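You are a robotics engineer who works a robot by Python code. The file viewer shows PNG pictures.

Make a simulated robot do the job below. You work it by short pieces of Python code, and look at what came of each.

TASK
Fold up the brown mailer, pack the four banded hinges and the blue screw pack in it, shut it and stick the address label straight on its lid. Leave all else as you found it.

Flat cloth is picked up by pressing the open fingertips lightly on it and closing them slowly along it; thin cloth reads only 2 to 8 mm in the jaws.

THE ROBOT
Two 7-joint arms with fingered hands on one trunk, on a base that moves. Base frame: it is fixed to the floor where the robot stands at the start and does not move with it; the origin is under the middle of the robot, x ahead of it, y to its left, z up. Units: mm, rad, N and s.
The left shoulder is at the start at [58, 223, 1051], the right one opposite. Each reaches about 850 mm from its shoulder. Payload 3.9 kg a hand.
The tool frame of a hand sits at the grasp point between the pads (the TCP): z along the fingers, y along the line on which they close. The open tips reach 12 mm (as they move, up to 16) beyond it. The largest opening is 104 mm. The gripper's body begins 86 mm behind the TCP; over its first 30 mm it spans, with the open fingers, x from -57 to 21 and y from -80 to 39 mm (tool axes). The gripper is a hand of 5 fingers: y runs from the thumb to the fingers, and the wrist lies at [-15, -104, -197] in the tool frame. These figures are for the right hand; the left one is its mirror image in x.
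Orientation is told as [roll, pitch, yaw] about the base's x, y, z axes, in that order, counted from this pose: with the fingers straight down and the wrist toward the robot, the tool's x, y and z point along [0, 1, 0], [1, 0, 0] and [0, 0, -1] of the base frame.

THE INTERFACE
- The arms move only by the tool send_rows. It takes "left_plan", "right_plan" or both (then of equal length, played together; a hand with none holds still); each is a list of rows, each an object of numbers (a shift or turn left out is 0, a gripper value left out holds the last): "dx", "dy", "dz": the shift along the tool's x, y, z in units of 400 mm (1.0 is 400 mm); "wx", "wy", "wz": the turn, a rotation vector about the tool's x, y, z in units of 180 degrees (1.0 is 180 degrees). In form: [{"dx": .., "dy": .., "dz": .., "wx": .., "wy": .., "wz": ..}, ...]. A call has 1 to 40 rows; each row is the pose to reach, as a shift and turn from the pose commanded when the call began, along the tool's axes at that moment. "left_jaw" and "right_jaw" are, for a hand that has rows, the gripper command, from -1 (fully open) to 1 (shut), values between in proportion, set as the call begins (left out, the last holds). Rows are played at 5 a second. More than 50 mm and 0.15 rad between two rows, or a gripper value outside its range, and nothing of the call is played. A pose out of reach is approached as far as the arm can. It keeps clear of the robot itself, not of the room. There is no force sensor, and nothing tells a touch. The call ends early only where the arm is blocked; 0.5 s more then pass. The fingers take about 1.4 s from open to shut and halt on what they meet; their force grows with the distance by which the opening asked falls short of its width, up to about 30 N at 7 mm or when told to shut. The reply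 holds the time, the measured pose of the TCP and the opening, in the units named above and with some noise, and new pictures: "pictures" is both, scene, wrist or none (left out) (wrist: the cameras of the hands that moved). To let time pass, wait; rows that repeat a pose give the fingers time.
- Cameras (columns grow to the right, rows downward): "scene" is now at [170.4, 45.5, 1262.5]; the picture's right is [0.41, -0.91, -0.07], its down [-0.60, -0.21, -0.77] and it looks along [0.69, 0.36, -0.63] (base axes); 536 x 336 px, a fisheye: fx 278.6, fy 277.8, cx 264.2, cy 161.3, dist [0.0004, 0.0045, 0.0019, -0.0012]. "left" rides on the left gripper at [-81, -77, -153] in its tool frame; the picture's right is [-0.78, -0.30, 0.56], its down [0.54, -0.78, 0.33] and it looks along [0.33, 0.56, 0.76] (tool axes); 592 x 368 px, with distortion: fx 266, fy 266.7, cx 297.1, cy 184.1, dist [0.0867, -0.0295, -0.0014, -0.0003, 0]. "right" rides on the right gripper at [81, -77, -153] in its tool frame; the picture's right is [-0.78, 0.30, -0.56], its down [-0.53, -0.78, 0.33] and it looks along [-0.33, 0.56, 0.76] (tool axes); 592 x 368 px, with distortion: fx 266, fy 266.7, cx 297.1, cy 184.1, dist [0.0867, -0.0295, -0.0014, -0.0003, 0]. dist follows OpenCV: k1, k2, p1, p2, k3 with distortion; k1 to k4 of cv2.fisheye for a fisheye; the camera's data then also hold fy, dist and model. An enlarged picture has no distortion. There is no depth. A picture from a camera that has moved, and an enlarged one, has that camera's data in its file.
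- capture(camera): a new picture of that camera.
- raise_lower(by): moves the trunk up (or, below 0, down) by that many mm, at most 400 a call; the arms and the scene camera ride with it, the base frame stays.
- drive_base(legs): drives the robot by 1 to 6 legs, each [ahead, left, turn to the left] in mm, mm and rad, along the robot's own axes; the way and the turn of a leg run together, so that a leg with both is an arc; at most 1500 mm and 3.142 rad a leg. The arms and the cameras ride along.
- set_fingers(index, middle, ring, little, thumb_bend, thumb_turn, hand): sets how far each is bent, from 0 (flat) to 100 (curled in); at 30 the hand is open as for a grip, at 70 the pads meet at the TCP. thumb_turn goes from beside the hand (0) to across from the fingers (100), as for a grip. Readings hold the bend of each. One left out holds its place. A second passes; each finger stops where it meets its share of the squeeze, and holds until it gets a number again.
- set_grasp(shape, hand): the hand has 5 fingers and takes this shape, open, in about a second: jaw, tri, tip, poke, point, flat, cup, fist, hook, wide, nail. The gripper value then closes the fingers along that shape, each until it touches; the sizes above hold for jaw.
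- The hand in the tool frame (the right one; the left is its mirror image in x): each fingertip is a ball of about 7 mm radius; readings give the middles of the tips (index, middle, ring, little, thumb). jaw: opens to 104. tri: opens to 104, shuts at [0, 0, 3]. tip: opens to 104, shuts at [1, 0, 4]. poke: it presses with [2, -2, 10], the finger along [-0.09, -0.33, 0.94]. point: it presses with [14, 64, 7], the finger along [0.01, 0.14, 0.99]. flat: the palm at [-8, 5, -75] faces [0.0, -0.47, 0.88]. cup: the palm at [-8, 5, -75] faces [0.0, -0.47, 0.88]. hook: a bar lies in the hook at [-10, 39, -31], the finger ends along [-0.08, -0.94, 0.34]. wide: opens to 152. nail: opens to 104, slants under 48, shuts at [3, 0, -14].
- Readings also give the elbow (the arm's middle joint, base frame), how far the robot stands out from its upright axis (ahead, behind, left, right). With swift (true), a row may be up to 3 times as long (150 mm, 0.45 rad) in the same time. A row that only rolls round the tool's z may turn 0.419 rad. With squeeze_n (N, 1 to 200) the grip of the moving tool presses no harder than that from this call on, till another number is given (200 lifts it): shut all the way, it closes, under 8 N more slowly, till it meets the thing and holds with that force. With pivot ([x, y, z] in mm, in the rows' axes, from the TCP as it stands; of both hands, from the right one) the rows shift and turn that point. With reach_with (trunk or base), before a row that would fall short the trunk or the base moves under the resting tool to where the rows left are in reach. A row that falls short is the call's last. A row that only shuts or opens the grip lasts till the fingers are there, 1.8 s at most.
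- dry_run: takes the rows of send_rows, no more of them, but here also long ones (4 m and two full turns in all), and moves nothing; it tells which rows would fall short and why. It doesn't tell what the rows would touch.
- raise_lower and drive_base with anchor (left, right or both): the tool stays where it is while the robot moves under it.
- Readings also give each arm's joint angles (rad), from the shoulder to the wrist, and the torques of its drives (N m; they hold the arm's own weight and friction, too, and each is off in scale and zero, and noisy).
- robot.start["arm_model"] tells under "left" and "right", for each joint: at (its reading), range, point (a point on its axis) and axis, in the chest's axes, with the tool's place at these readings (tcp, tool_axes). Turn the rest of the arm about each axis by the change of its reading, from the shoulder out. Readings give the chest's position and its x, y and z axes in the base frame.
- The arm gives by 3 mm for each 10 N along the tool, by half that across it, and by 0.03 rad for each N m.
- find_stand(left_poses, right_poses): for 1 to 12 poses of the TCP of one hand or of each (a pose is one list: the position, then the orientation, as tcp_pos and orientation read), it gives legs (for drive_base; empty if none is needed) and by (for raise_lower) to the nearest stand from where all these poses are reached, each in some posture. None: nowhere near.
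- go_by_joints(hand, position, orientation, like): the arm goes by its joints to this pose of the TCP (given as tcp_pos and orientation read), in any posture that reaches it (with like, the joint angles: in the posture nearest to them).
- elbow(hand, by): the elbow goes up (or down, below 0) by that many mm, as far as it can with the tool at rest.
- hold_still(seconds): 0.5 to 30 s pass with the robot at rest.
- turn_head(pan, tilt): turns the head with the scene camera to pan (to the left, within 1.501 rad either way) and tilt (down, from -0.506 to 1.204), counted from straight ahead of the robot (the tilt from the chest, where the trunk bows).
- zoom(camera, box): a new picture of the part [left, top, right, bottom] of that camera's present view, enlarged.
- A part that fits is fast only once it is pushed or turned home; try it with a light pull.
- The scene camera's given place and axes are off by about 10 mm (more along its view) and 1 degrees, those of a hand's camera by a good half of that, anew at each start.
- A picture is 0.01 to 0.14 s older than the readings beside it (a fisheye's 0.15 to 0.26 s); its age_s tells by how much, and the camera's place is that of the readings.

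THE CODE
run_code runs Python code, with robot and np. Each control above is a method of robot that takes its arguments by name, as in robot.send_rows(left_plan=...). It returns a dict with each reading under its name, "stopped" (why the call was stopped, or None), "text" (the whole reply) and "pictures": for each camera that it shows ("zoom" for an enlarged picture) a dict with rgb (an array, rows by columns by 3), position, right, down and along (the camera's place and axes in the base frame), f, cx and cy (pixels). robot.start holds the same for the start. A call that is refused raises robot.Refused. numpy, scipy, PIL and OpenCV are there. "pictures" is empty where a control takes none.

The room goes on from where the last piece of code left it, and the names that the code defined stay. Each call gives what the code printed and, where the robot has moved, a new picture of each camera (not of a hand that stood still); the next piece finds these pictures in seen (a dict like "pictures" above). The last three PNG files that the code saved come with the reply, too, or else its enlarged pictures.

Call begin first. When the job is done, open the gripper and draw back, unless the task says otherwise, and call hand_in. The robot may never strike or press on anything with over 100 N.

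Request:
begin()

```text
The code runs in /workdir/runs/start0.
time: 0.0
left_tcp_pos: [414.6, 440.2, 1071.6]
left_orientation: [-0.001, 0.003, 0.001]
left_width: 103.7
left_shape: jaw
left_bend: [30.0, 30.0, 30.0, 30.0, 30.0, 97.0]
left_fingertips: [[-5.7, 57.3, 2.5], [10.9, 59.0, 3.3], [28.2, 60.0, -0.8], [43.5, 57.1, -19.2], [0.2, -58.4, 1.8]]
left_joint angles: [1.272, 1.279, -0.171, 1.874, 1.4, -1.934, 0.363]
left_joint torques: [5.57, 8.14, 5.37, -0.04, -0.46, 0.78, 0.02]
left_elbow: [153.2, 537.2, 1027.6]
right_tcp_pos: [435.6, 16.6, 1013.7]
right_orientation: [-0.002, 0.003, 0.0]
right_width: 103.4
right_shape: jaw
right_bend: [30.0, 30.0, 30.0, 30.0, 30.0, 97.0]
right_fingertips: [[5.4, 58.1, 3.7], [-10.4, 58.9, 3.6], [-27.9, 58.8, -0.3], [-42.2, 57.1, -19.1], [-0.2, -58.7, 2.4]]
right_joint angles: [1.943, 0.253, -1.23, 1.948, -1.906, 1.916, -1.58]
right_joint torques: [14.67, -0.43, 6.45, -1.47, -0.89, 0.25, -0.12]
right_elbow: [369.8, -286.9, 1123.5]
trunk travel left (down, up): [-175.0, 216.0]
robot x, y, heading: [-2.3, -1.2, -0.003]
stands out: [513.0, 424.0, 609.0, 349.0]
chest position: [20.5, 2.4, 1057.4]
chest axes: [[0.9858, -0.0003, -0.168], [0.0, 1.0, -0.002], [0.168, 0.002, 0.9858]]
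head pan, tilt: [0.429, 0.532]
at 0 s; pictures: scene, right, left
```

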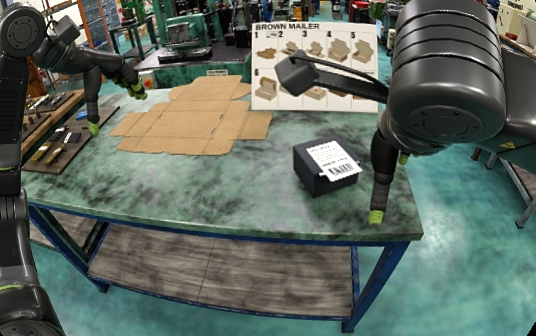

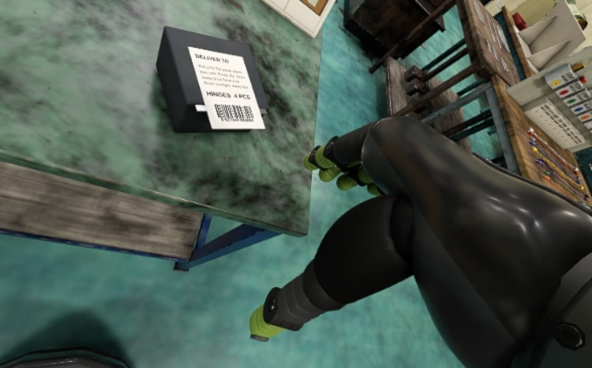

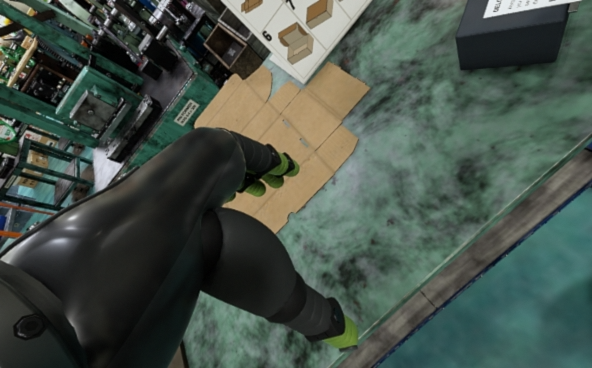

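```python
import os, json
from PIL import Image
print(robot.start.keys())
print(robot.start['arm_model'])
for k,v in robot.start['pictures'].items():
    print(k, {a:b for a,b in v.items() if a!='rgb'})
r=robot.zoom(camera='scene', box=[245,15,385,115])
print({a:b for a,b in r['pictures']['zoom'].items() if a!='rgb'}, r['pictures']['zoom']['rgb'].shape)
r=robot.zoom(camera='scene', box=[100,60,290,170])
r=robot.zoom(camera='scene', box=[0,70,130,190])
```

```text
dict_keys(['stopped', 'text', 'time', 'left_tcp_pos', 'left_orientation', 'left_width', 'left_shape', 'left_bend', 'left_fingertips', 'left_joint angles', 'left_joint torques', 'left_elbow', 'right_tcp_pos', 'right_orientation', 'right_width', 'right_shape', 'right_bend', 'right_fingertips', 'right_joint angles', 'right_joint torques', 'right_elbow', 'trunk travel left (down, up)', 'robot x, y, heading', 'stands out', 'chest position', 'chest axes', 'head pan, tilt', 'pictures', 'arm_model'])
{'left': {'at': [1.27287, 1.27915, -0.17104, 1.87413, 1.39906, -1.93348, 0.36303], 'range': [[-1.15192, 2.96706], [-0.40143, 2.56563], [-2.56563, 2.56563], [0.03491, 2.51327], [-2.86234, 2.86234], [-2.00713, 2.00713], [-3.00197, 3.00197]], 'point': [[38.3, 151.4, 0.7], [38.3, 221.0, 0.9], [65.3, 315.1, -7.2], [137.1, 533.8, -8.1], [178.1, 519.4, 80.7], [248.3, 450.6, 261.3], [288.3, 450.8, 223.6]], 'axis': [[0.0003, -1.0, -0.002], [0.2921, -0.0018, 0.9564], [-0.2746, -0.958, 0.0821], [0.853, -0.2821, -0.439], [-0.3415, 0.3344, -0.8784], [-0.2431, -0.9342, -0.2612], [-0.7277, -0.0023, 0.6858]], 'slides': [False, False, False, False, False, False, False], 'tcp': [384.5, 436.2, 84.4], 'tool_axes': [[-0.0005, 1.0, 0.0029], [0.9857, 0.0, 0.1684], [0.1684, 0.003, -0.9857]]}, 'right': {'at': [1.94342, 0.25342, -1.22976, 1.94814,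 -1.9059, 1.91655, -1.5797], 'range': [[-1.15192, 2.96706], [-0.40143, 2.56563], [-2.56563, 2.56563], [0.03491, 2.51327], [-2.86234, 2.86234], [-2.00713, 2.00713], [-3.00197, 3.00197]], 'point': [[38.4, -155.6, 0.1], [38.5, -225.1, 0.0], [127.0, -249.8, 34.7], [335.6, -289.2, 123.7], [329.7, -196.2, 156.5], [280.1, -2.9, 206.1], [320.1, -2.7, 168.4]], 'axis': [[0.0003, -1.0, -0.002], [0.3654, 0.002, -0.9308], [0.9012, -0.2511, 0.3532], [-0.4223, -0.3255, 0.846], [-0.2415, 0.94, 0.2411], [-0.6862, 0.0103, -0.7273], [0.7274, 0.0024, -0.6862]], 'slides': [False, False, False, False, False, False, False], 'tcp': [416.1, 12.7, 29.3], 'tool_axes': [[-0.0008, 1.0, 0.0027], [0.9858, 0.0003, 0.1679], [0.1679, 0.0028, -0.9858]]}}
scene {'position': array([ 170.4,   45.5, 1262.5]), 'right': array([ 0.41  , -0.9095, -0.0681]), 'down': array([-0.5997, -0.2126, -0.7714]), 'along': array([ 0.6872,  0.3571, -0.6326]), 'f': 278.6, 'cx': 264.2, 'cy': 161.3, 'fy': 277.8, 'dist': array([ 0.0004,  0.0045,  0.0019, -0.0012]), 'model': 'fisheye', 'age_s': 0.219}
right {'position': array([ 359.8,   99.4, 1167.1]), 'right': array([ 0.2962, -0.7755,  0.5575]), 'down': array([-0.7772, -0.535 , -0.3312]), 'along': array([ 0.5551, -0.3352, -0.7612]), 'f': 266.0, 'cx': 297.1, 'cy': 184.1, 'fy': 266.7, 'dist': array([ 0.0867, -0.0295, -0.0014, -0.0003,  0.    ]), 'model': 'radial', 'age_s': 0.037}
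left {'position': array([ 336.5,  358.7, 1224.3]), 'right': array([-0.296 , -0.7761, -0.5569]), 'down': array([-0.7774,  0.5345, -0.3315]), 'along': array([ 0.5549,  0.3348, -0.7616]), 'f': 266.0, 'cx': 297.1, 'cy': 184.1, 'fy': 266.7, 'dist': array([ 0.0867, -0.0295, -0.0014, -0.0003,  0.    ]), 'model': 'radial', 'age_s': 0.046}
{'position': array([ 170.4,   45.5, 1262.5]), 'right': array([ 0.41  , -0.9095, -0.0681]), 'down': array([-0.5997, -0.2126, -0.7714]), 'along': array([ 0.6872,  0.3571, -0.6326]), 'f': 906.7, 'cx': 68.7, 'cy': 628.0, 'age_s': 0.219} (536, 536, 3)
at 0 s; pictures: 002_zoom.png, 003_zoom.png, 004_zoom.png
```

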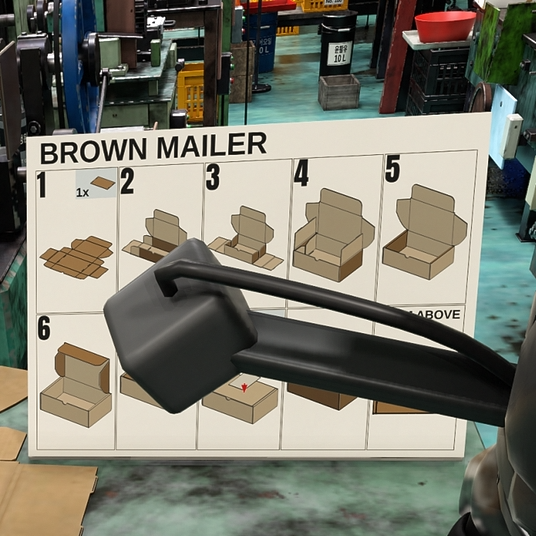

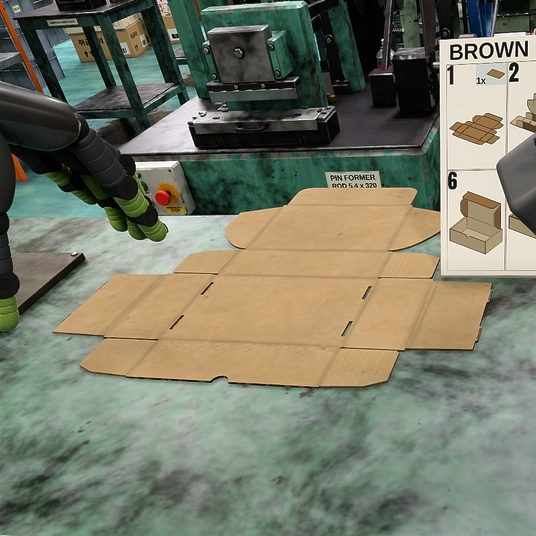

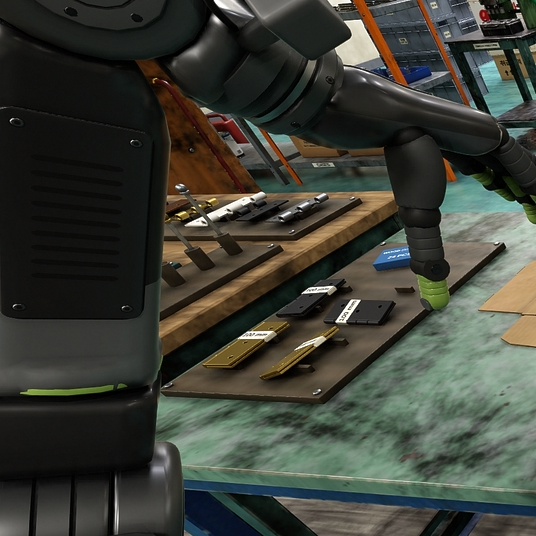

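```python
import cv2
from scipy.spatial.transform import Rotation as Rot
np.set_printoptions(precision=3, suppress=True, linewidth=150)
R0=np.array([[0,1,0],[1,0,0],[0,0,-1.]]).T
def ori2R(o): return Rot.from_euler('xyz',o).as_matrix()@R0
def R2ori(R): return Rot.from_matrix(R@R0.T).as_euler('xyz')
def ray(p,u,v):
    f=p['f']; fy=p.get('fy',f)
    K=np.array([[f,0,p['cx']],[0,fy,p['cy']],[0,0,1.]])
    pt=np.array([[[u,v]]],dtype=np.float64)
    if p.get('model')=='fisheye':
        x,y=cv2.fisheye.undistortPoints(pt,K,np.array(p['dist'],float))[0,0]
    elif 'dist' in p:
        x,y=cv2.undistortPointsIter(pt,K,np.array(p['dist'],float),None,None,(3,50,1e-9))[0,0]
    else:
        x=(u-p['cx'])/f; y=(v-p['cy'])/fy
    d=p['right']*x+p['down']*y+p['along']
    return np.array(p['position'],float), d/np.linalg.norm(d)
def onz(p,u,v,z):
    o,d=ray(p,u,v); return o+d*(z-o[2])/d[2]
def proj(p,P):
    P=np.atleast_2d(np.array(P,float))-p['position']
    C=np.stack([P@p['right'],P@p['down'],P@p['along']],1)
    f=p['f']; fy=p.get('fy',f)
    K=np.array([[f,0,p['cx']],[0,fy,p['cy']],[0,0,1.]])
    if p.get('model')=='fisheye':
        r=np.hypot(C[:,0],C[:,1]); th=np.arctan2(r,C[:,2]); k=p['dist']
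        td=th*(1+k[0]*th**2+k[1]*th**4+k[2]*th**6+k[3]*th**8)
        s=td/np.maximum(r,1e-9)
        return np.stack([f*C[:,0]*s+p['cx'],fy*C[:,1]*s+p['cy']],1)
    elif 'dist' in p:
        x=C[:,0]/C[:,2]; y=C[:,1]/C[:,2]; k1,k2,p1,p2,k3=p['dist']; r2=x*x+y*y
        s=1+k1*r2+k2*r2*r2+k3*r2**3
        return np.stack([f*(x*s+2*p1*x*y+p2*(r2+2*x*x))+p['cx'],fy*(y*s+p1*(r2+2*y*y)+2*p2*x*y)+p['cy']],1)
    return np.stack([f*C[:,0]/C[:,2]+p['cx'],fy*C[:,1]/C[:,2]+p['cy']],1)
def tri(obs):
    A=np.zeros((3,3)); b=np.zeros(3); rs=[]
    for p,u,v in obs:
        o,d=ray(p,u,v); M=np.eye(3)-np.outer(d,d); A+=M; b+=M@o; rs.append((o,M))
    X=np.linalg.solve(A,b)
    return X,[round(float(np.linalg.norm(M@(X-o))),1) for o,M in rs]
S=robot.start['pictures']
# table near right corner
print(tri([(S['scene'],422,234),(S['right'],308,229)]))
# label corner
print(tri([(S['scene'],361,171),(S['right'],265,128)]))
print(tri([(S['scene'],272,113),(S['left'],371,88)]))
print(tri([(S['scene'],267,138),(S['left'],330,62)]))
print(tri([(S['scene'],267,138),(S['left'],371,88)]))
```

```text
(array([ 554.184, -103.913,  812.368]), [0.8, 0.8])
(array([592.156,  55.381, 907.932]), [0.6, 0.6])
(array([682.506, 310.673, 905.892]), [39.0, 39.0])
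(array([829.195, 359.835, 797.734]), [31.8, 31.8])
(array([718.528, 322.167, 831.285]), [9.5, 9.5])
at 0 s; pictures: none, as the robot has not moved
```

```python
ST={'r':robot.start}
CMD={}
def upd(r):
    ST['r']=r
    return r
def meas(h):
    r=ST['r']; return np.array(r[h+'_tcp_pos'],float), ori2R(r[h+'_orientation'])
for h in ('left','right'): CMD[h]=meas(h)
def mkrows(p0,Ra,poses):
    rows=[]
    for p,R in poses:
        d=Ra.T@(np.array(p)-p0)/400.; w=Rot.from_matrix(Ra.T@R).as_rotvec()/np.pi
        rows.append(dict(dx=float(d[0]),dy=float(d[1]),dz=float(d[2]),wx=float(w[0]),wy=float(w[1]),wz=float(w[2])))
    return rows
def interp(p0,Ra,p1,Rb,step=30,astep=0.1,n=None):
    rv=Rot.from_matrix(Ra.T@Rb).as_rotvec()
    if n is None: n=max(1,int(np.ceil(np.linalg.norm(np.array(p1)-p0)/step)),int(np.ceil(np.linalg.norm(rv)/astep)))
    return [(p0+(np.array(p1)-p0)*i/n, Ra@Rot.from_rotvec(rv*i/n).as_matrix()) for i in range(1,n+1)]
r=robot.dry_run(right_plan=mkrows(*CMD['right'],interp(*CMD['right'],[400,-250,1050],R0)))
print(r['text'])
r=upd(robot.send_rows(right_plan=mkrows(*CMD['right'],interp(*CMD['right'],[400,-250,1050],R0))))
print(r['text'])
r=robot.zoom(camera='scene', box=[248,15,385,115])
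r=robot.zoom(camera='scene', box=[250,28,320,78])
r=robot.zoom(camera='scene', box=[315,28,385,78])
```

```text
every row is in reach
right fingertips at the last pose, as now bent (base frame): [[458.0, -245.0, 1048.0], [459.0, -262.0, 1047.0], [459.0, -279.0, 1051.0], [457.0, -294.0, 1070.0], [341.0, -251.0, 1049.0]]
time: 3.2
left_tcp_pos: [414.3, 439.8, 1072.1]
left_orientation: [-0.001, 0.003, 0.001]
left_width: 103.7
left_shape: jaw
left_bend: [30.0, 30.0, 30.0, 30.0, 30.0, 97.0]
left_fingertips: [[-5.7, 57.3, 2.5], [10.9, 59.0, 3.3], [28.2, 60.0, -0.8], [43.5, 57.1, -19.2], [0.2, -58.4, 1.8]]
left_joint angles: [1.269, 1.279, -0.168, 1.869, 1.398, -1.932, 0.36]
left_joint torques: [5.62, 7.73, 5.36, -0.08, -0.44, 0.79, 0.02]
left_elbow: [152.2, 536.0, 1021.5]
right_tcp_pos: [399.8, -250.4, 1050.8]
right_orientation: [-0.002, 0.003, 0.0]
right_width: 103.7
right_shape: jaw
right_bend: [30.0, 30.0, 30.0, 30.0, 30.0, 97.0]
right_fingertips: [[5.4, 58.1, 3.7], [-10.4, 58.9, 3.6], [-27.9, 58.8, -0.3], [-42.2, 57.1, -19.1], [-0.2, -58.7, 2.4]]
right_joint angles: [2.138, 1.164, -1.23, 2.234, -1.578, 1.721, -2.091]
right_joint torques: [8.66, -3.89, 5.6, -3.15, -0.79, -0.18, -0.17]
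right_elbow: [189.6, -518.3, 1112.8]
right joints allow a turn about the tool's z of: [4.712, -0.698]
trunk travel left (down, up): [-175.0, 216.0]
robot x, y, heading: [-2.3, -1.2, -0.003]
stands out: [490.0, 424.0, 608.0, 586.0]
chest position: [18.0, 0.5, 1056.7]
chest axes: [[0.9859, -0.0001, -0.1671], [0.0, 1.0, -0.0006], [0.1671, 0.0006, 0.9859]]
head pan, tilt: [0.429, 0.532]
at 3 s; pictures: scene, right, 007_zoom.png, 008_zoom.png, 009_zoom.png
```

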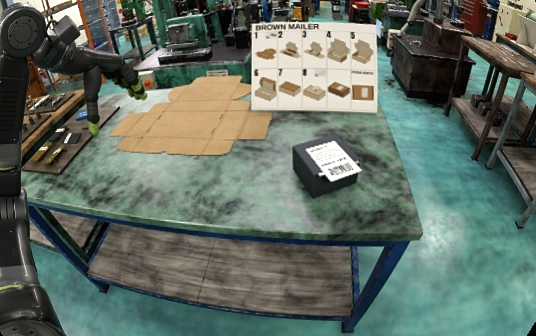

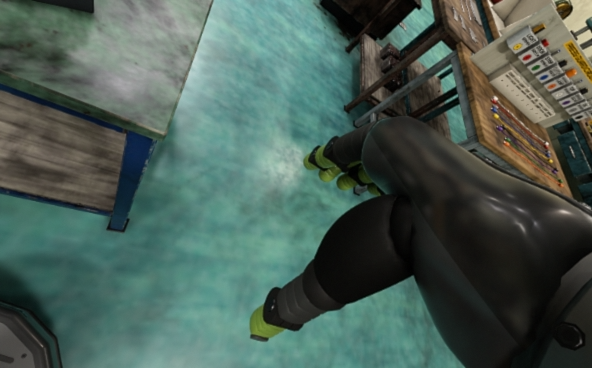

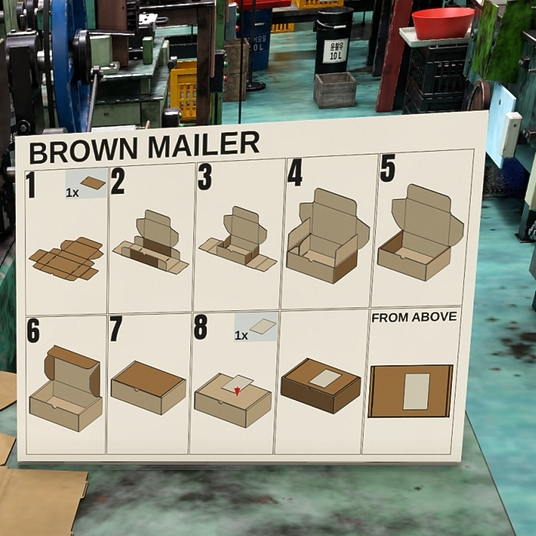

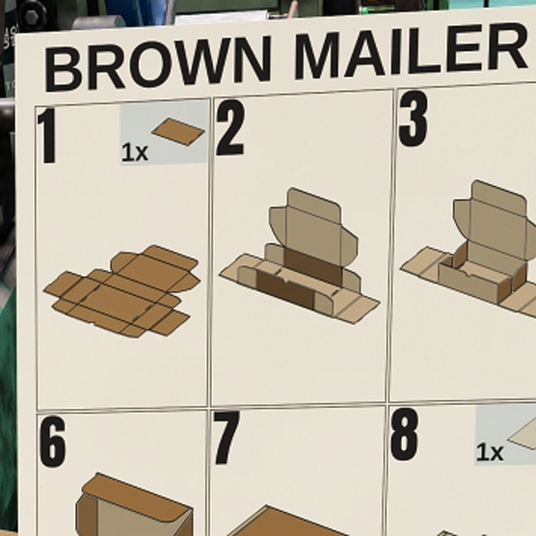

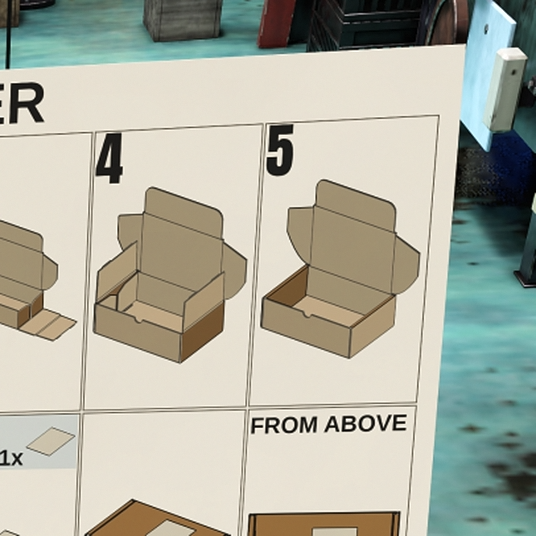

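```python
r=robot.zoom(camera='scene', box=[250,63,305,113])
r=robot.zoom(camera='scene', box=[296,63,351,113])
r=robot.zoom(camera='scene', box=[326,63,381,113])
p=seen['scene']
for n,(u,v) in dict(tabR=(422,234),tabF=(200,222),tabL=(30,197),tabRB=(385,113),bl1=(111,135),bl2=(117,150),bl3=(224,155),bl4=(267,138),bl5=(272,113),bl6=(241,76),bl7=(197,78),board1=(251,110),board2=(376,113),tray1=(59,174),tray2=(22,168),tray3=(119,107)).items():
    print(n,onz(p,u,v,812))
```

```text
tabR [ 553.689 -104.743  812.   ]
tabF [429.028 344.617 812.   ]
tabL [252.068 924.148 812.   ]
tabRB [1031.749   19.471  812.   ]
bl1 [613.021 878.392 812.   ]
bl2 [554.583 771.483 812.   ]
bl3 [648.802 413.317 812.   ]
bl4 [759.523 335.121 812.   ]
bl5 [898.373 378.361 812.   ]
bl6 [1169.3    641.135  812.   ]
bl7 [1110.341  841.931  812.   ]
board1 [896.511 454.846 812.   ]
board2 [1018.938   50.06   812.   ]
tray1 [377.748 904.509 812.   ]
tray2 [ 314.743 1157.422  812.   ]
tray3 [ 787.934 1039.51   812.   ]
at 3 s; pictures: 011_zoom.png, 012_zoom.png, 013_zoom.png
```

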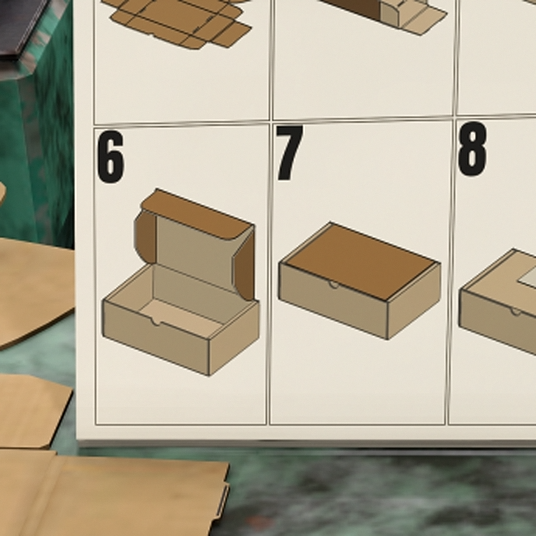

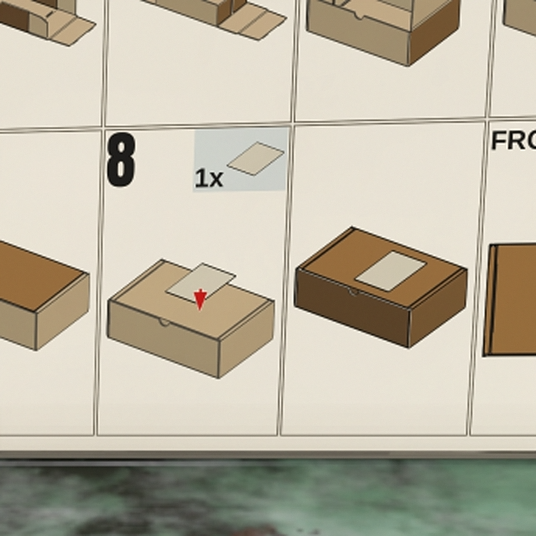

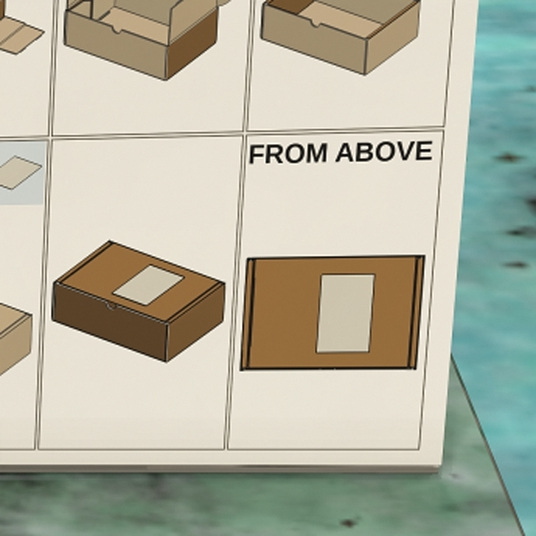

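```python
def save(img,name,s=1):
    im=Image.fromarray(np.ascontiguousarray(img).astype(np.uint8))
    if s!=1: im=im.resize((int(im.width*s),int(im.height*s)),Image.LANCZOS)
    im.save(name)
r=upd(robot.turn_head(pan=0.0,tilt=1.2)); a=r['pictures']['scene']; save(a['rgb'],'a.png',1.5)
r=upd(robot.turn_head(pan=1.4,tilt=0.8)); b=r['pictures']['scene']; save(b['rgb'],'b.png',1.5)
r=upd(robot.turn_head(pan=0.8,tilt=0.5)); c=r['pictures']['scene']; 
```

```text
at 8 s; pictures: scene, a.png, b.png
```

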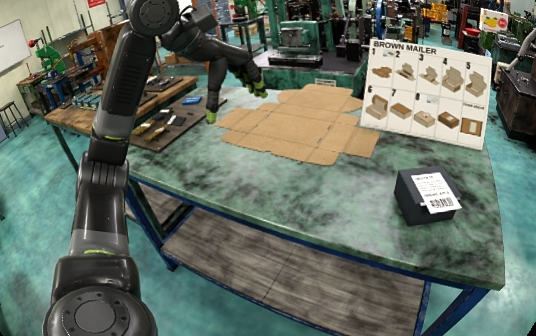

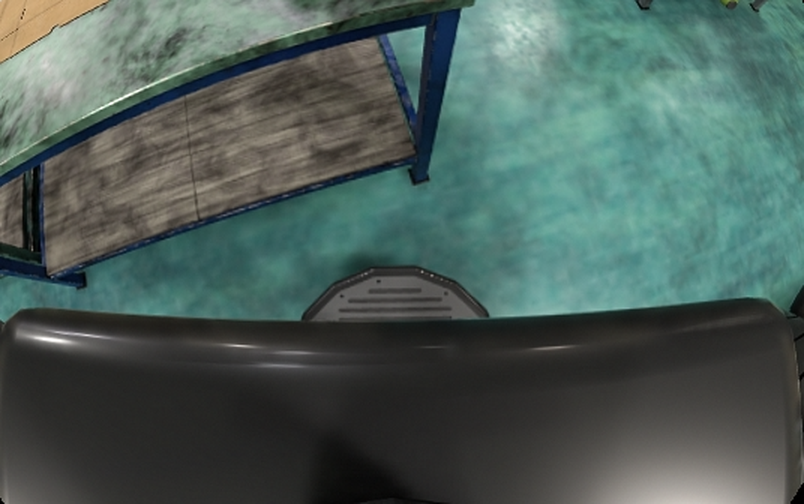

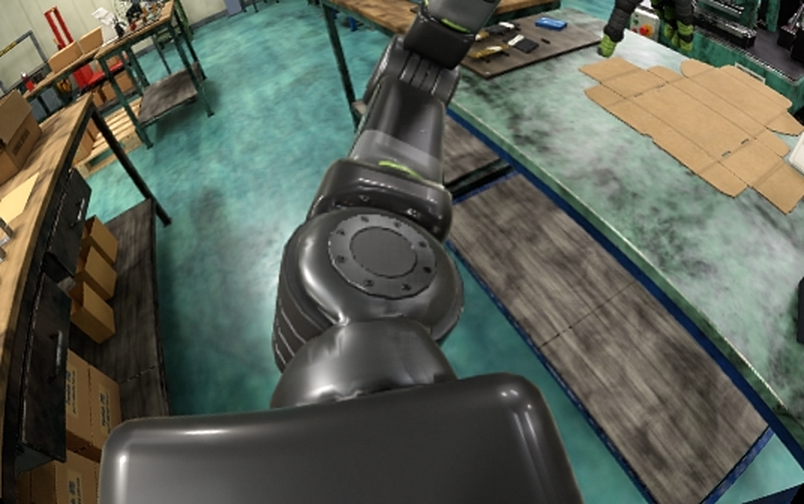

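```python
for z in (0,150,250):
    print(z,'base front',onz(a,395/1.5,266/1.5,z), onz(a,305/1.5,318/1.5,z))
print('leg R', onz(a,420/1.5,180/1.5,0), 'leg L', onz(a,80/1.5,287/1.5,0))
print('rear bench', onz(b,168/1.5,224/1.5,0), onz(b,165/1.5,410/1.5,150),onz(b,155/1.5,200/1.5,150), onz(b,92/1.5,97/1.5,850), onz(b,5/1.5,310/1.5,850))
print(r['text'])
```

```text
0 base front [307.225   3.782   0.   ] [151.182 267.53    0.   ]
150 base front [285.045   3.401 150.   ] [148.313 234.509 150.   ]
250 base front [270.259   3.147 250.   ] [146.4   212.495 250.   ]
leg R [575.045 -73.159   0.   ] leg L [ 213.303 1139.185    0.   ]
rear bench [-1130.863  1818.832     0.   ] [-797.737  628.495  150.   ] [-1143.269  1865.039   150.   ] [-1084.846  1782.635   850.   ] [-749.851  545.021  850.   ]
time: 8.0
left_tcp_pos: [414.2, 439.8, 1072.1]
left_orientation: [-0.001, 0.003, 0.001]
left_width: 103.7
left_shape: jaw
left_bend: [30.0, 30.0, 30.0, 30.0, 30.0, 97.0]
left_fingertips: [[-5.7, 57.3, 2.5], [10.9, 59.0, 3.3], [28.2, 60.0, -0.8], [43.5, 57.1, -19.2], [0.2, -58.4, 1.8]]
left_joint angles: [1.269, 1.279, -0.168, 1.869, 1.398, -1.932, 0.36]
left_joint torques: [5.64, 8.08, 5.36, -0.05, -0.46, 0.78, 0.03]
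left_elbow: [152.2, 536.0, 1021.5]
right_tcp_pos: [399.2, -250.2, 1051.6]
right_orientation: [-0.002, 0.003, 0.0]
right_width: 103.7
right_shape: jaw
right_bend: [30.0, 30.0, 30.0, 30.0, 30.0, 97.0]
right_fingertips: [[5.4, 58.1, 3.7], [-10.4, 58.9, 3.6], [-27.9, 58.8, -0.3], [-42.2, 57.1, -19.1], [-0.2, -58.7, 2.4]]
right_joint angles: [2.14, 1.162, -1.23, 2.234, -1.574, 1.723, -2.089]
right_joint torques: [9.04, -4.09, 5.27, -2.85, -0.81, -0.14, -0.14]
right_elbow: [192.0, -515.4, 1114.9]
trunk travel left (down, up): [-175.0, 216.0]
robot x, y, heading: [-2.3, -1.2, -0.003]
stands out: [490.0, 424.0, 608.0, 586.0]
chest position: [18.0, 0.5, 1056.7]
chest axes: [[0.9859, -0.0001, -0.167], [0.0, 1.0, -0.0006], [0.167, 0.0006, 0.9859]]
head pan, tilt: [0.801, 0.499]
at 8 s; pictures: none, as the robot has not moved
```

```python
CMD['left']=meas('left')
r=upd(robot.send_rows(left_plan=mkrows(*CMD['left'],interp(*CMD['left'],[400,300,1070],R0))))
r=upd(robot.turn_head(pan=0.0,tilt=0.6))
r=upd(robot.drive_base(legs=[[0,0,0.288],[110,399,0]]))
print(r['text'])
```

```text
time: 14.6
left_tcp_pos: [281.9, 818.3, 1071.4]
left_orientation: [0.003, 0.0, 0.298]
left_width: 103.7
left_shape: jaw
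left_bend: [30.0, 30.0, 30.0, 30.0, 30.0, 97.0]
left_fingertips: [[-5.7, 57.3, 2.5], [10.9, 59.0, 3.3], [28.2, 60.0, -0.8], [43.5, 57.1, -19.2], [0.2, -58.4, 1.8]]
left_joint angles: [1.801, 1.189, -0.771, 2.155, 1.534, -1.892, 0.874]
left_joint torques: [5.86, -0.81, 5.58, -1.85, -1.09, 0.52, 0.01]
left_elbow: [17.9, 975.1, 1072.0]
right_tcp_pos: [445.3, 293.4, 1051.5]
right_orientation: [0.005, -0.003, 0.3]
right_width: 103.7
right_shape: jaw
right_bend: [30.0, 30.0, 30.0, 30.0, 30.0, 97.0]
right_fingertips: [[5.4, 58.1, 3.7], [-10.4, 58.9, 3.6], [-27.9, 58.8, -0.3], [-42.2, 57.1, -19.1], [-0.2, -58.7, 2.4]]
right_joint angles: [2.166, 1.173, -1.26, 2.236, -1.571, 1.703, -2.089]
right_joint torques: [9.06, -5.06, 5.04, -3.18, -0.88, -0.1, -0.1]
right_elbow: [319.8, -22.8, 1116.4]
trunk travel left (down, up): [-175.0, 217.0]
robot x, y, heading: [-16.2, 419.7, 0.297]
stands out: [476.0, 424.0, 597.0, 589.0]
chest position: [5.5, 422.2, 1056.4]
chest axes: [[0.9419, 0.2914, -0.167], [-0.2953, 0.9554, 0.0013], [0.1599, 0.0481, 0.986]]
head pan, tilt: [0.002, 0.599]
at 15 s; pictures: scene, right, left
```

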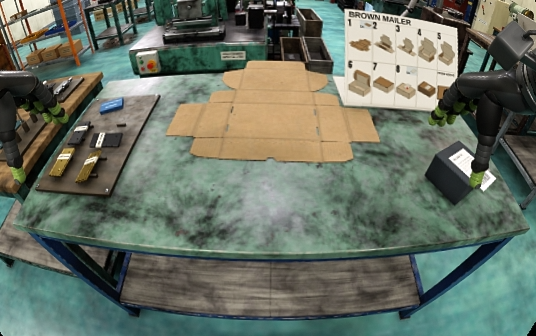

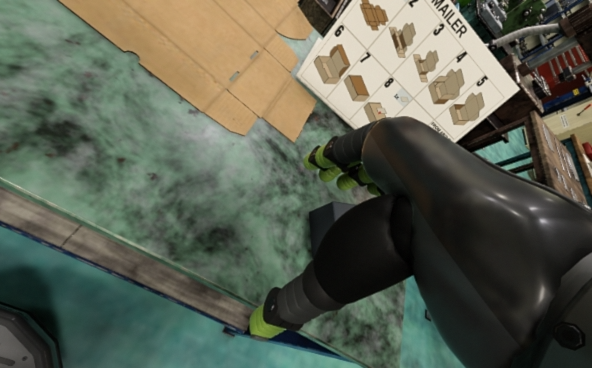

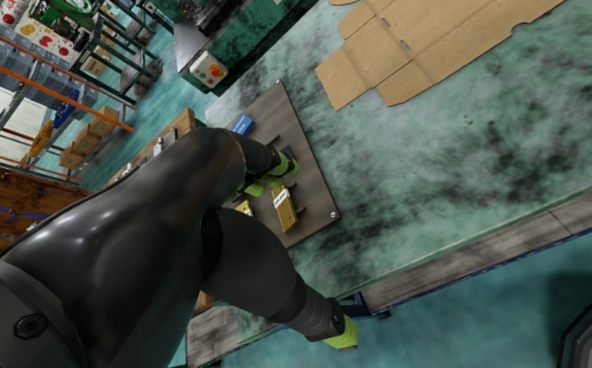

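```python
TH=0.297; OW=np.array([-16.2,419.7,0.]); RW=Rot.from_euler('z',TH).as_matrix()
def toW(p): return RW.T@(np.array(p,float)-OW)
def toB(p): return RW@np.array(p,float)+OW
def W(p):
    q=dict(p); q['position']=toW(p['position'])
    for k in ('right','down','along'): q[k]=RW.T@np.array(p[k])
    return q
def meas(h):
    r=ST['r']; return toW(r[h+'_tcp_pos']), RW.T@ori2R(r[h+'_orientation'])
def tips(h):
    p,R=meas(h); return p+np.array(ST['r'][h+'_fingertips'])@R.T
def cap(c): return W(robot.capture(camera=c)['pictures'][c])
def zm(c,box): return W(robot.zoom(camera=c,box=[int(x) for x in box])['pictures']['zoom'])
s0=W(seen['scene']); r0=W(seen['right']); l0=W(seen['left'])
z1=zm('scene',[160,50,280,170]); z2=zm('scene',[268,50,388,170]); z3=zm('scene',[25,80,165,205])
for u,v in [(22,227),(130,246),(268,253),(400,249),(527,230)]: print(onz(s0,u,v,812))
```

```text
[409.593 573.931 812.   ]
[404.03  252.222 812.   ]
[405.023  -9.462 812.   ]
[ 399.156 -258.931  812.   ]
[ 393.964 -652.411  812.   ]
at 15 s; pictures: 022_zoom.png, 023_zoom.png, 024_zoom.png
```

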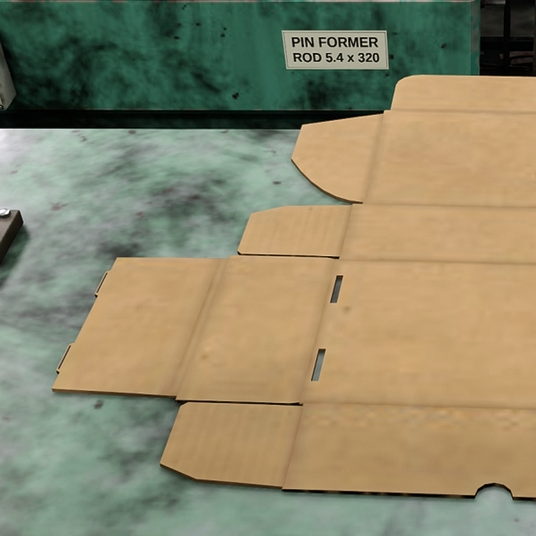

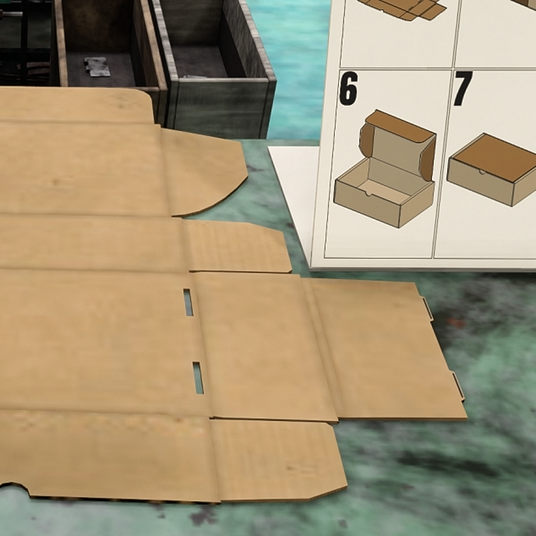

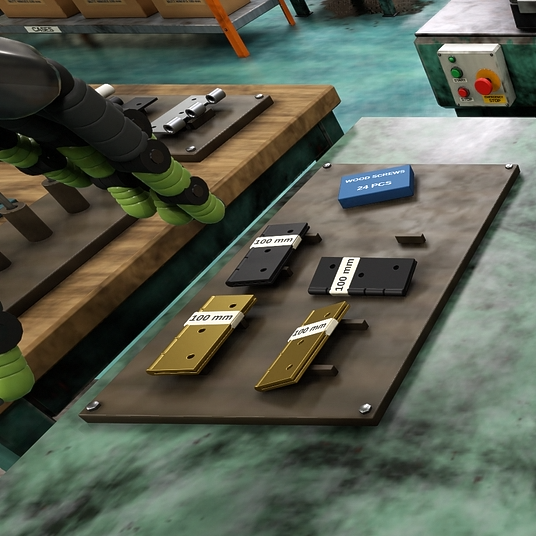

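```python
zl=zm('left',[300,0,440,140]); zr=zm('right',[190,10,330,150])
def ortho(ps,z,xr,yr,s=1.5,name=None,grid=50):
    xs=np.arange(xr[1],xr[0],-1/s); ys=np.arange(yr[1],yr[0],-1/s)
    X,Y=np.meshgrid(xs,ys,indexing='ij')
    P=np.stack([X.ravel(),Y.ravel(),np.full(X.size,z)],1)
    out=np.zeros(X.shape+(3,),np.uint8)
    for p in ps:
        uv=proj(p,P).reshape(X.shape+(2,)).astype(np.float32)
        im=cv2.remap(np.ascontiguousarray(p['rgb']),uv[...,0],uv[...,1],cv2.INTER_CUBIC)
        H,Wd=p['rgb'].shape[:2]
        m=(uv[...,0]>=0)&(uv[...,0]<Wd-1)&(uv[...,1]>=0)&(uv[...,1]<H-1)&(((P-p['position'])@p['along']).reshape(X.shape)>0)
        out[m]=im[m]
    if grid:
        for x in range(int(np.ceil(xr[0]/grid))*grid,int(xr[1])+1,grid):
            v=int(round((xr[1]-x)*s)); cv2.line(out,(0,v),(12,v),(255,255,0),1); cv2.putText(out,str(x),(14,v+4),0,0.4,(255,255,0),1)
            for y in range(int(np.ceil(yr[0]/grid))*grid,int(yr[1])+1,grid):
                u=int(round((yr[1]-y)*s)); cv2.drawMarker(out,(u,v),(0,0,255),0,5,1)
        for y in range(int(np.ceil(yr[0]/grid))*grid,int(yr[1])+1,grid):
            u=int(round((yr[1]-y)*s)); cv2.line(out,(u,0),(u,12),(255,255,0),1); cv2.putText(out,str(y),(u-12,24),0,0.4,(255,255,0),1)
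    if name: save(out,name)
    return out
```

```text
at 15 s; pictures: 025_zoom.png, 026_zoom.png
```

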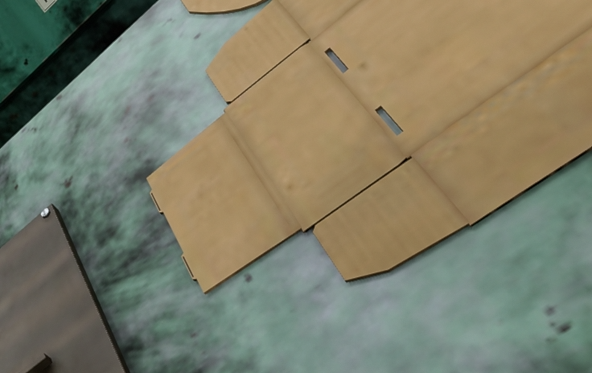

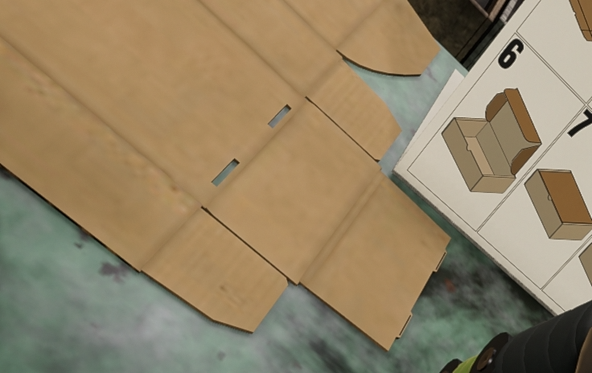

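```python
for n,o in dict(L_tipF=[(z1,53,388),(zl,205,292)],L_tipB=[(z1,117,258),(zl,146,178)],L_slotF=[(z1,318,365),(zl,389,120)],L_slotB=[(z1,337,289),(zl,336,60)],L_earF=[(z1,161,463),(zl,347,281)],
   R_tipF=[(z2,467,417),(zr,388,351)],R_tipB=[(z2,415,283),(zr,451,238)],R_slotF=[(z2,198,378),(zr,225,172)],R_slotB=[(z2,188,302),(zr,279,116)],R_earF=[(z2,347,486),(zr,253,332)]).items():
    print(n,tri(o))
_=ortho([s0,z1,z2],815,(560,1260),(-360,340),1.4,'a.png')
```

```text
L_tipF (array([709.198, 252.349, 828.926]), [5.3, 5.3])
L_tipB (array([853.465, 246.222, 829.035]), [6.2, 6.2])
L_slotF (array([734.76 ,  93.52 , 827.074]), [5.2, 5.2])
L_slotB (array([818.229,  89.114, 826.836]), [6.2, 6.2])
L_earF (array([643.988, 173.945, 826.815]), [5.2, 5.2])
R_tipF (array([ 688.731, -298.252,  826.123]), [4.9, 4.9])
R_tipB (array([ 847.927, -312.551,  817.778]), [5.5, 5.5])
R_slotF (array([ 737.226, -140.318,  819.163]), [3.6, 3.6])
R_slotB (array([ 826.643, -145.835,  816.432]), [4.5, 4.5])
R_earF (array([ 632.142, -211.538,  823.103]), [3.3, 3.3])
at 15 s; pictures: a.png
```

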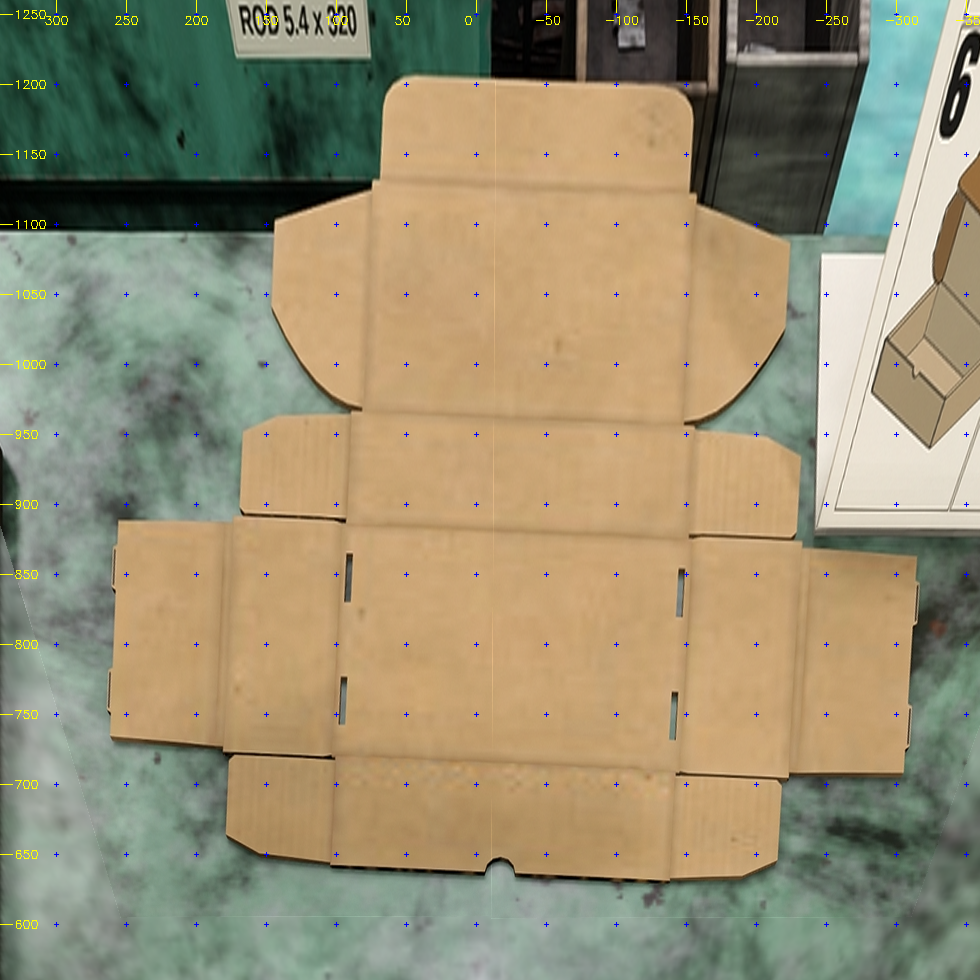

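```python
def E(roll=0,pitch=0,yaw=0):
    return Rot.from_euler('xyz',np.radians([roll,pitch,yaw])).as_matrix()@R0
def sync(h=None):
    for k in ([h] if h else ['left','right']): CMD[k]=meas(k)
def brief(hs=('left','right')):
    r=ST['r']
    for h in hs:
        p,R=meas(h); c,Rc=CMD[h]
        print(f"{h}: p={np.round(p,1)} ori={np.round(np.degrees(R2ori(R)),1)} err={np.round(p-c,1)} aerr={np.round(np.degrees(Rot.from_matrix(R@Rc.T).as_rotvec()),1)} w={r[h+'_width']} bend={r[h+'_bend']}")
    if r.get('stopped'): print('STOPPED',r['stopped'])
def play(left=None,right=None,pictures=None,**kw):
    """left/right: lists of (pos,R) in W; played row by row"""
    P={'left':left,'right':right}; P={h:list(v) for h,v in P.items() if v}
    n=max(len(v) for v in P.values())
    for h in P: P[h]+= [P[h][-1]]*(n-len(P[h]))
    for i in range(0,n,40):
        args={h+'_plan':mkrows(*CMD[h],P[h][i:i+40]) for h in P}
        args.update(kw)
        if pictures and i+40>=n: args['pictures']=pictures
        r=upd(robot.send_rows(**args))
        for h in P:
            p,R=P[h][i:i+40][-1]; CMD[h]=(np.array(p,float),R)
        if r['stopped']:
            print('STOPPED:',r['stopped'])
            for h in P: sync(h)
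            return r
    return r
def way(h,wps,step=30,astep=0.1,start=None):
    p,R=start if start is not None else CMD[h]; out=[]
    for w in wps:
        if isinstance(w,tuple): q,Q=w
        else: q,Q=w,None
        q=p if q is None else np.array(q,float); Q=R if Q is None else Q
        out+=interp(p,R,q,Q,step,astep); p,R=q,Q
    return out
def go(h,pos=None,R=None,step=30,astep=0.1,**kw):
    return play(**{h:way(h,[(pos,R)],step,astep)},**kw)
def rel(h,d,step=30,**kw):
    return go(h,CMD[h][0]+np.array(d,float),None,step,**kw)
def dry(h,wps,start=None):
    poses=[]
    p,R=CMD[h]
    for w in wps:
        q,Q=w if isinstance(w,tuple) else (w,None)
        q=p if q is None else np.array(q,float); Q=R if Q is None else Q
        poses+=interp(p,R,q,Q,200,0.8); p,R=q,Q
    return robot.dry_run(**{h+'_plan':mkrows(*CMD[h],poses[:40])})['text']
sync()
CAL=[]
def calshot(c):
    robot.hold_still(seconds=0.6)
    r=robot.capture(camera=c); CAL.append((c,W(r['pictures'][c])))
calshot('scene'); calshot('right'); calshot('left')
poses=[([520,-200,1020],E(0,0,0)),([560,-150,980],E(0,15,30)),([560,-100,1000],E(0,20,60)),([520,-120,960],E(-20,10,10)),([600,-250,1050],E(-15,20,-20)),([650,-100,1000],E(10,25,20)),([550,-200,930],E(15,0,40))]
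for p,R in poses:
    r=go('right',p,R); brief(['right'])
    if r['stopped']: break
    calshot('right')
save(np.vstack([np.hstack([CAL[i][1]['rgb'] for i in (3,4)]),np.hstack([CAL[i][1]['rgb'] for i in (5,6)]),np.hstack([CAL[i][1]['rgb'] for i in (7,8)])]),'a.png')
```

```text
right: p=[ 520.5 -196.6 1019.2] ori=[ 0.2 -0.1  0.2] err=[ 0.5  3.4 -0.8] aerr=[ 0.2 -0.1  0.2] w=103.7 bend=[30.0, 30.0, 30.0, 30.0, 30.0, 97.0]
right: p=[ 558.7 -147.8  979.6] ori=[-0.1 15.1 29.8] err=[-1.3  2.2 -0.4] aerr=[-0.2  0.1 -0.2] w=103.7 bend=[30.0, 30.0, 30.0, 30.0, 30.0, 97.0]
right: p=[ 559.7 -123.4  989.9] ori=[-0.2 17.8 43.8] err=[ -0.3 -23.4 -10.1] aerr=[  1.7  -1.5 -16.2] w=103.7 bend=[30.0, 30.0, 30.0, 30.0, 30.0, 97.0]
right: p=[ 515.9 -133.   947.4] ori=[-18.2   8.1  -5.6] err=[ -4.1 -13.  -12.6] aerr=[  1.8  -1.8 -15.8] w=103.7 bend=[30.0, 30.0, 30.0, 30.0, 30.0, 97.0]
right: p=[ 554.2 -283.7 1034.2] ori=[-12.1  19.7 -35.1] err=[-45.8 -33.7 -15.8] aerr=[  2.2  -1.6 -16.1] w=103.7 bend=[30.0, 30.0, 30.0, 30.0, 30.0, 97.0]
right: p=[ 645.1 -151.1  992.6] ori=[11.7 22.9  4.8] err=[ -4.9 -51.1  -7.4] aerr=[  2.   -1.8 -15.9] w=103.7 bend=[30.0, 30.0, 30.0, 30.0, 30.0, 97.0]
right: p=[ 523.4 -217.1  915.9] ori=[15.6 -2.6 24.1] err=[-26.6 -17.1 -14.1] aerr=[  1.9  -1.9 -15.9] w=103.7 bend=[30.0, 30.0, 30.0, 30.0, 30.0, 97.0]
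at 33 s; pictures: scene, right, a.png
```

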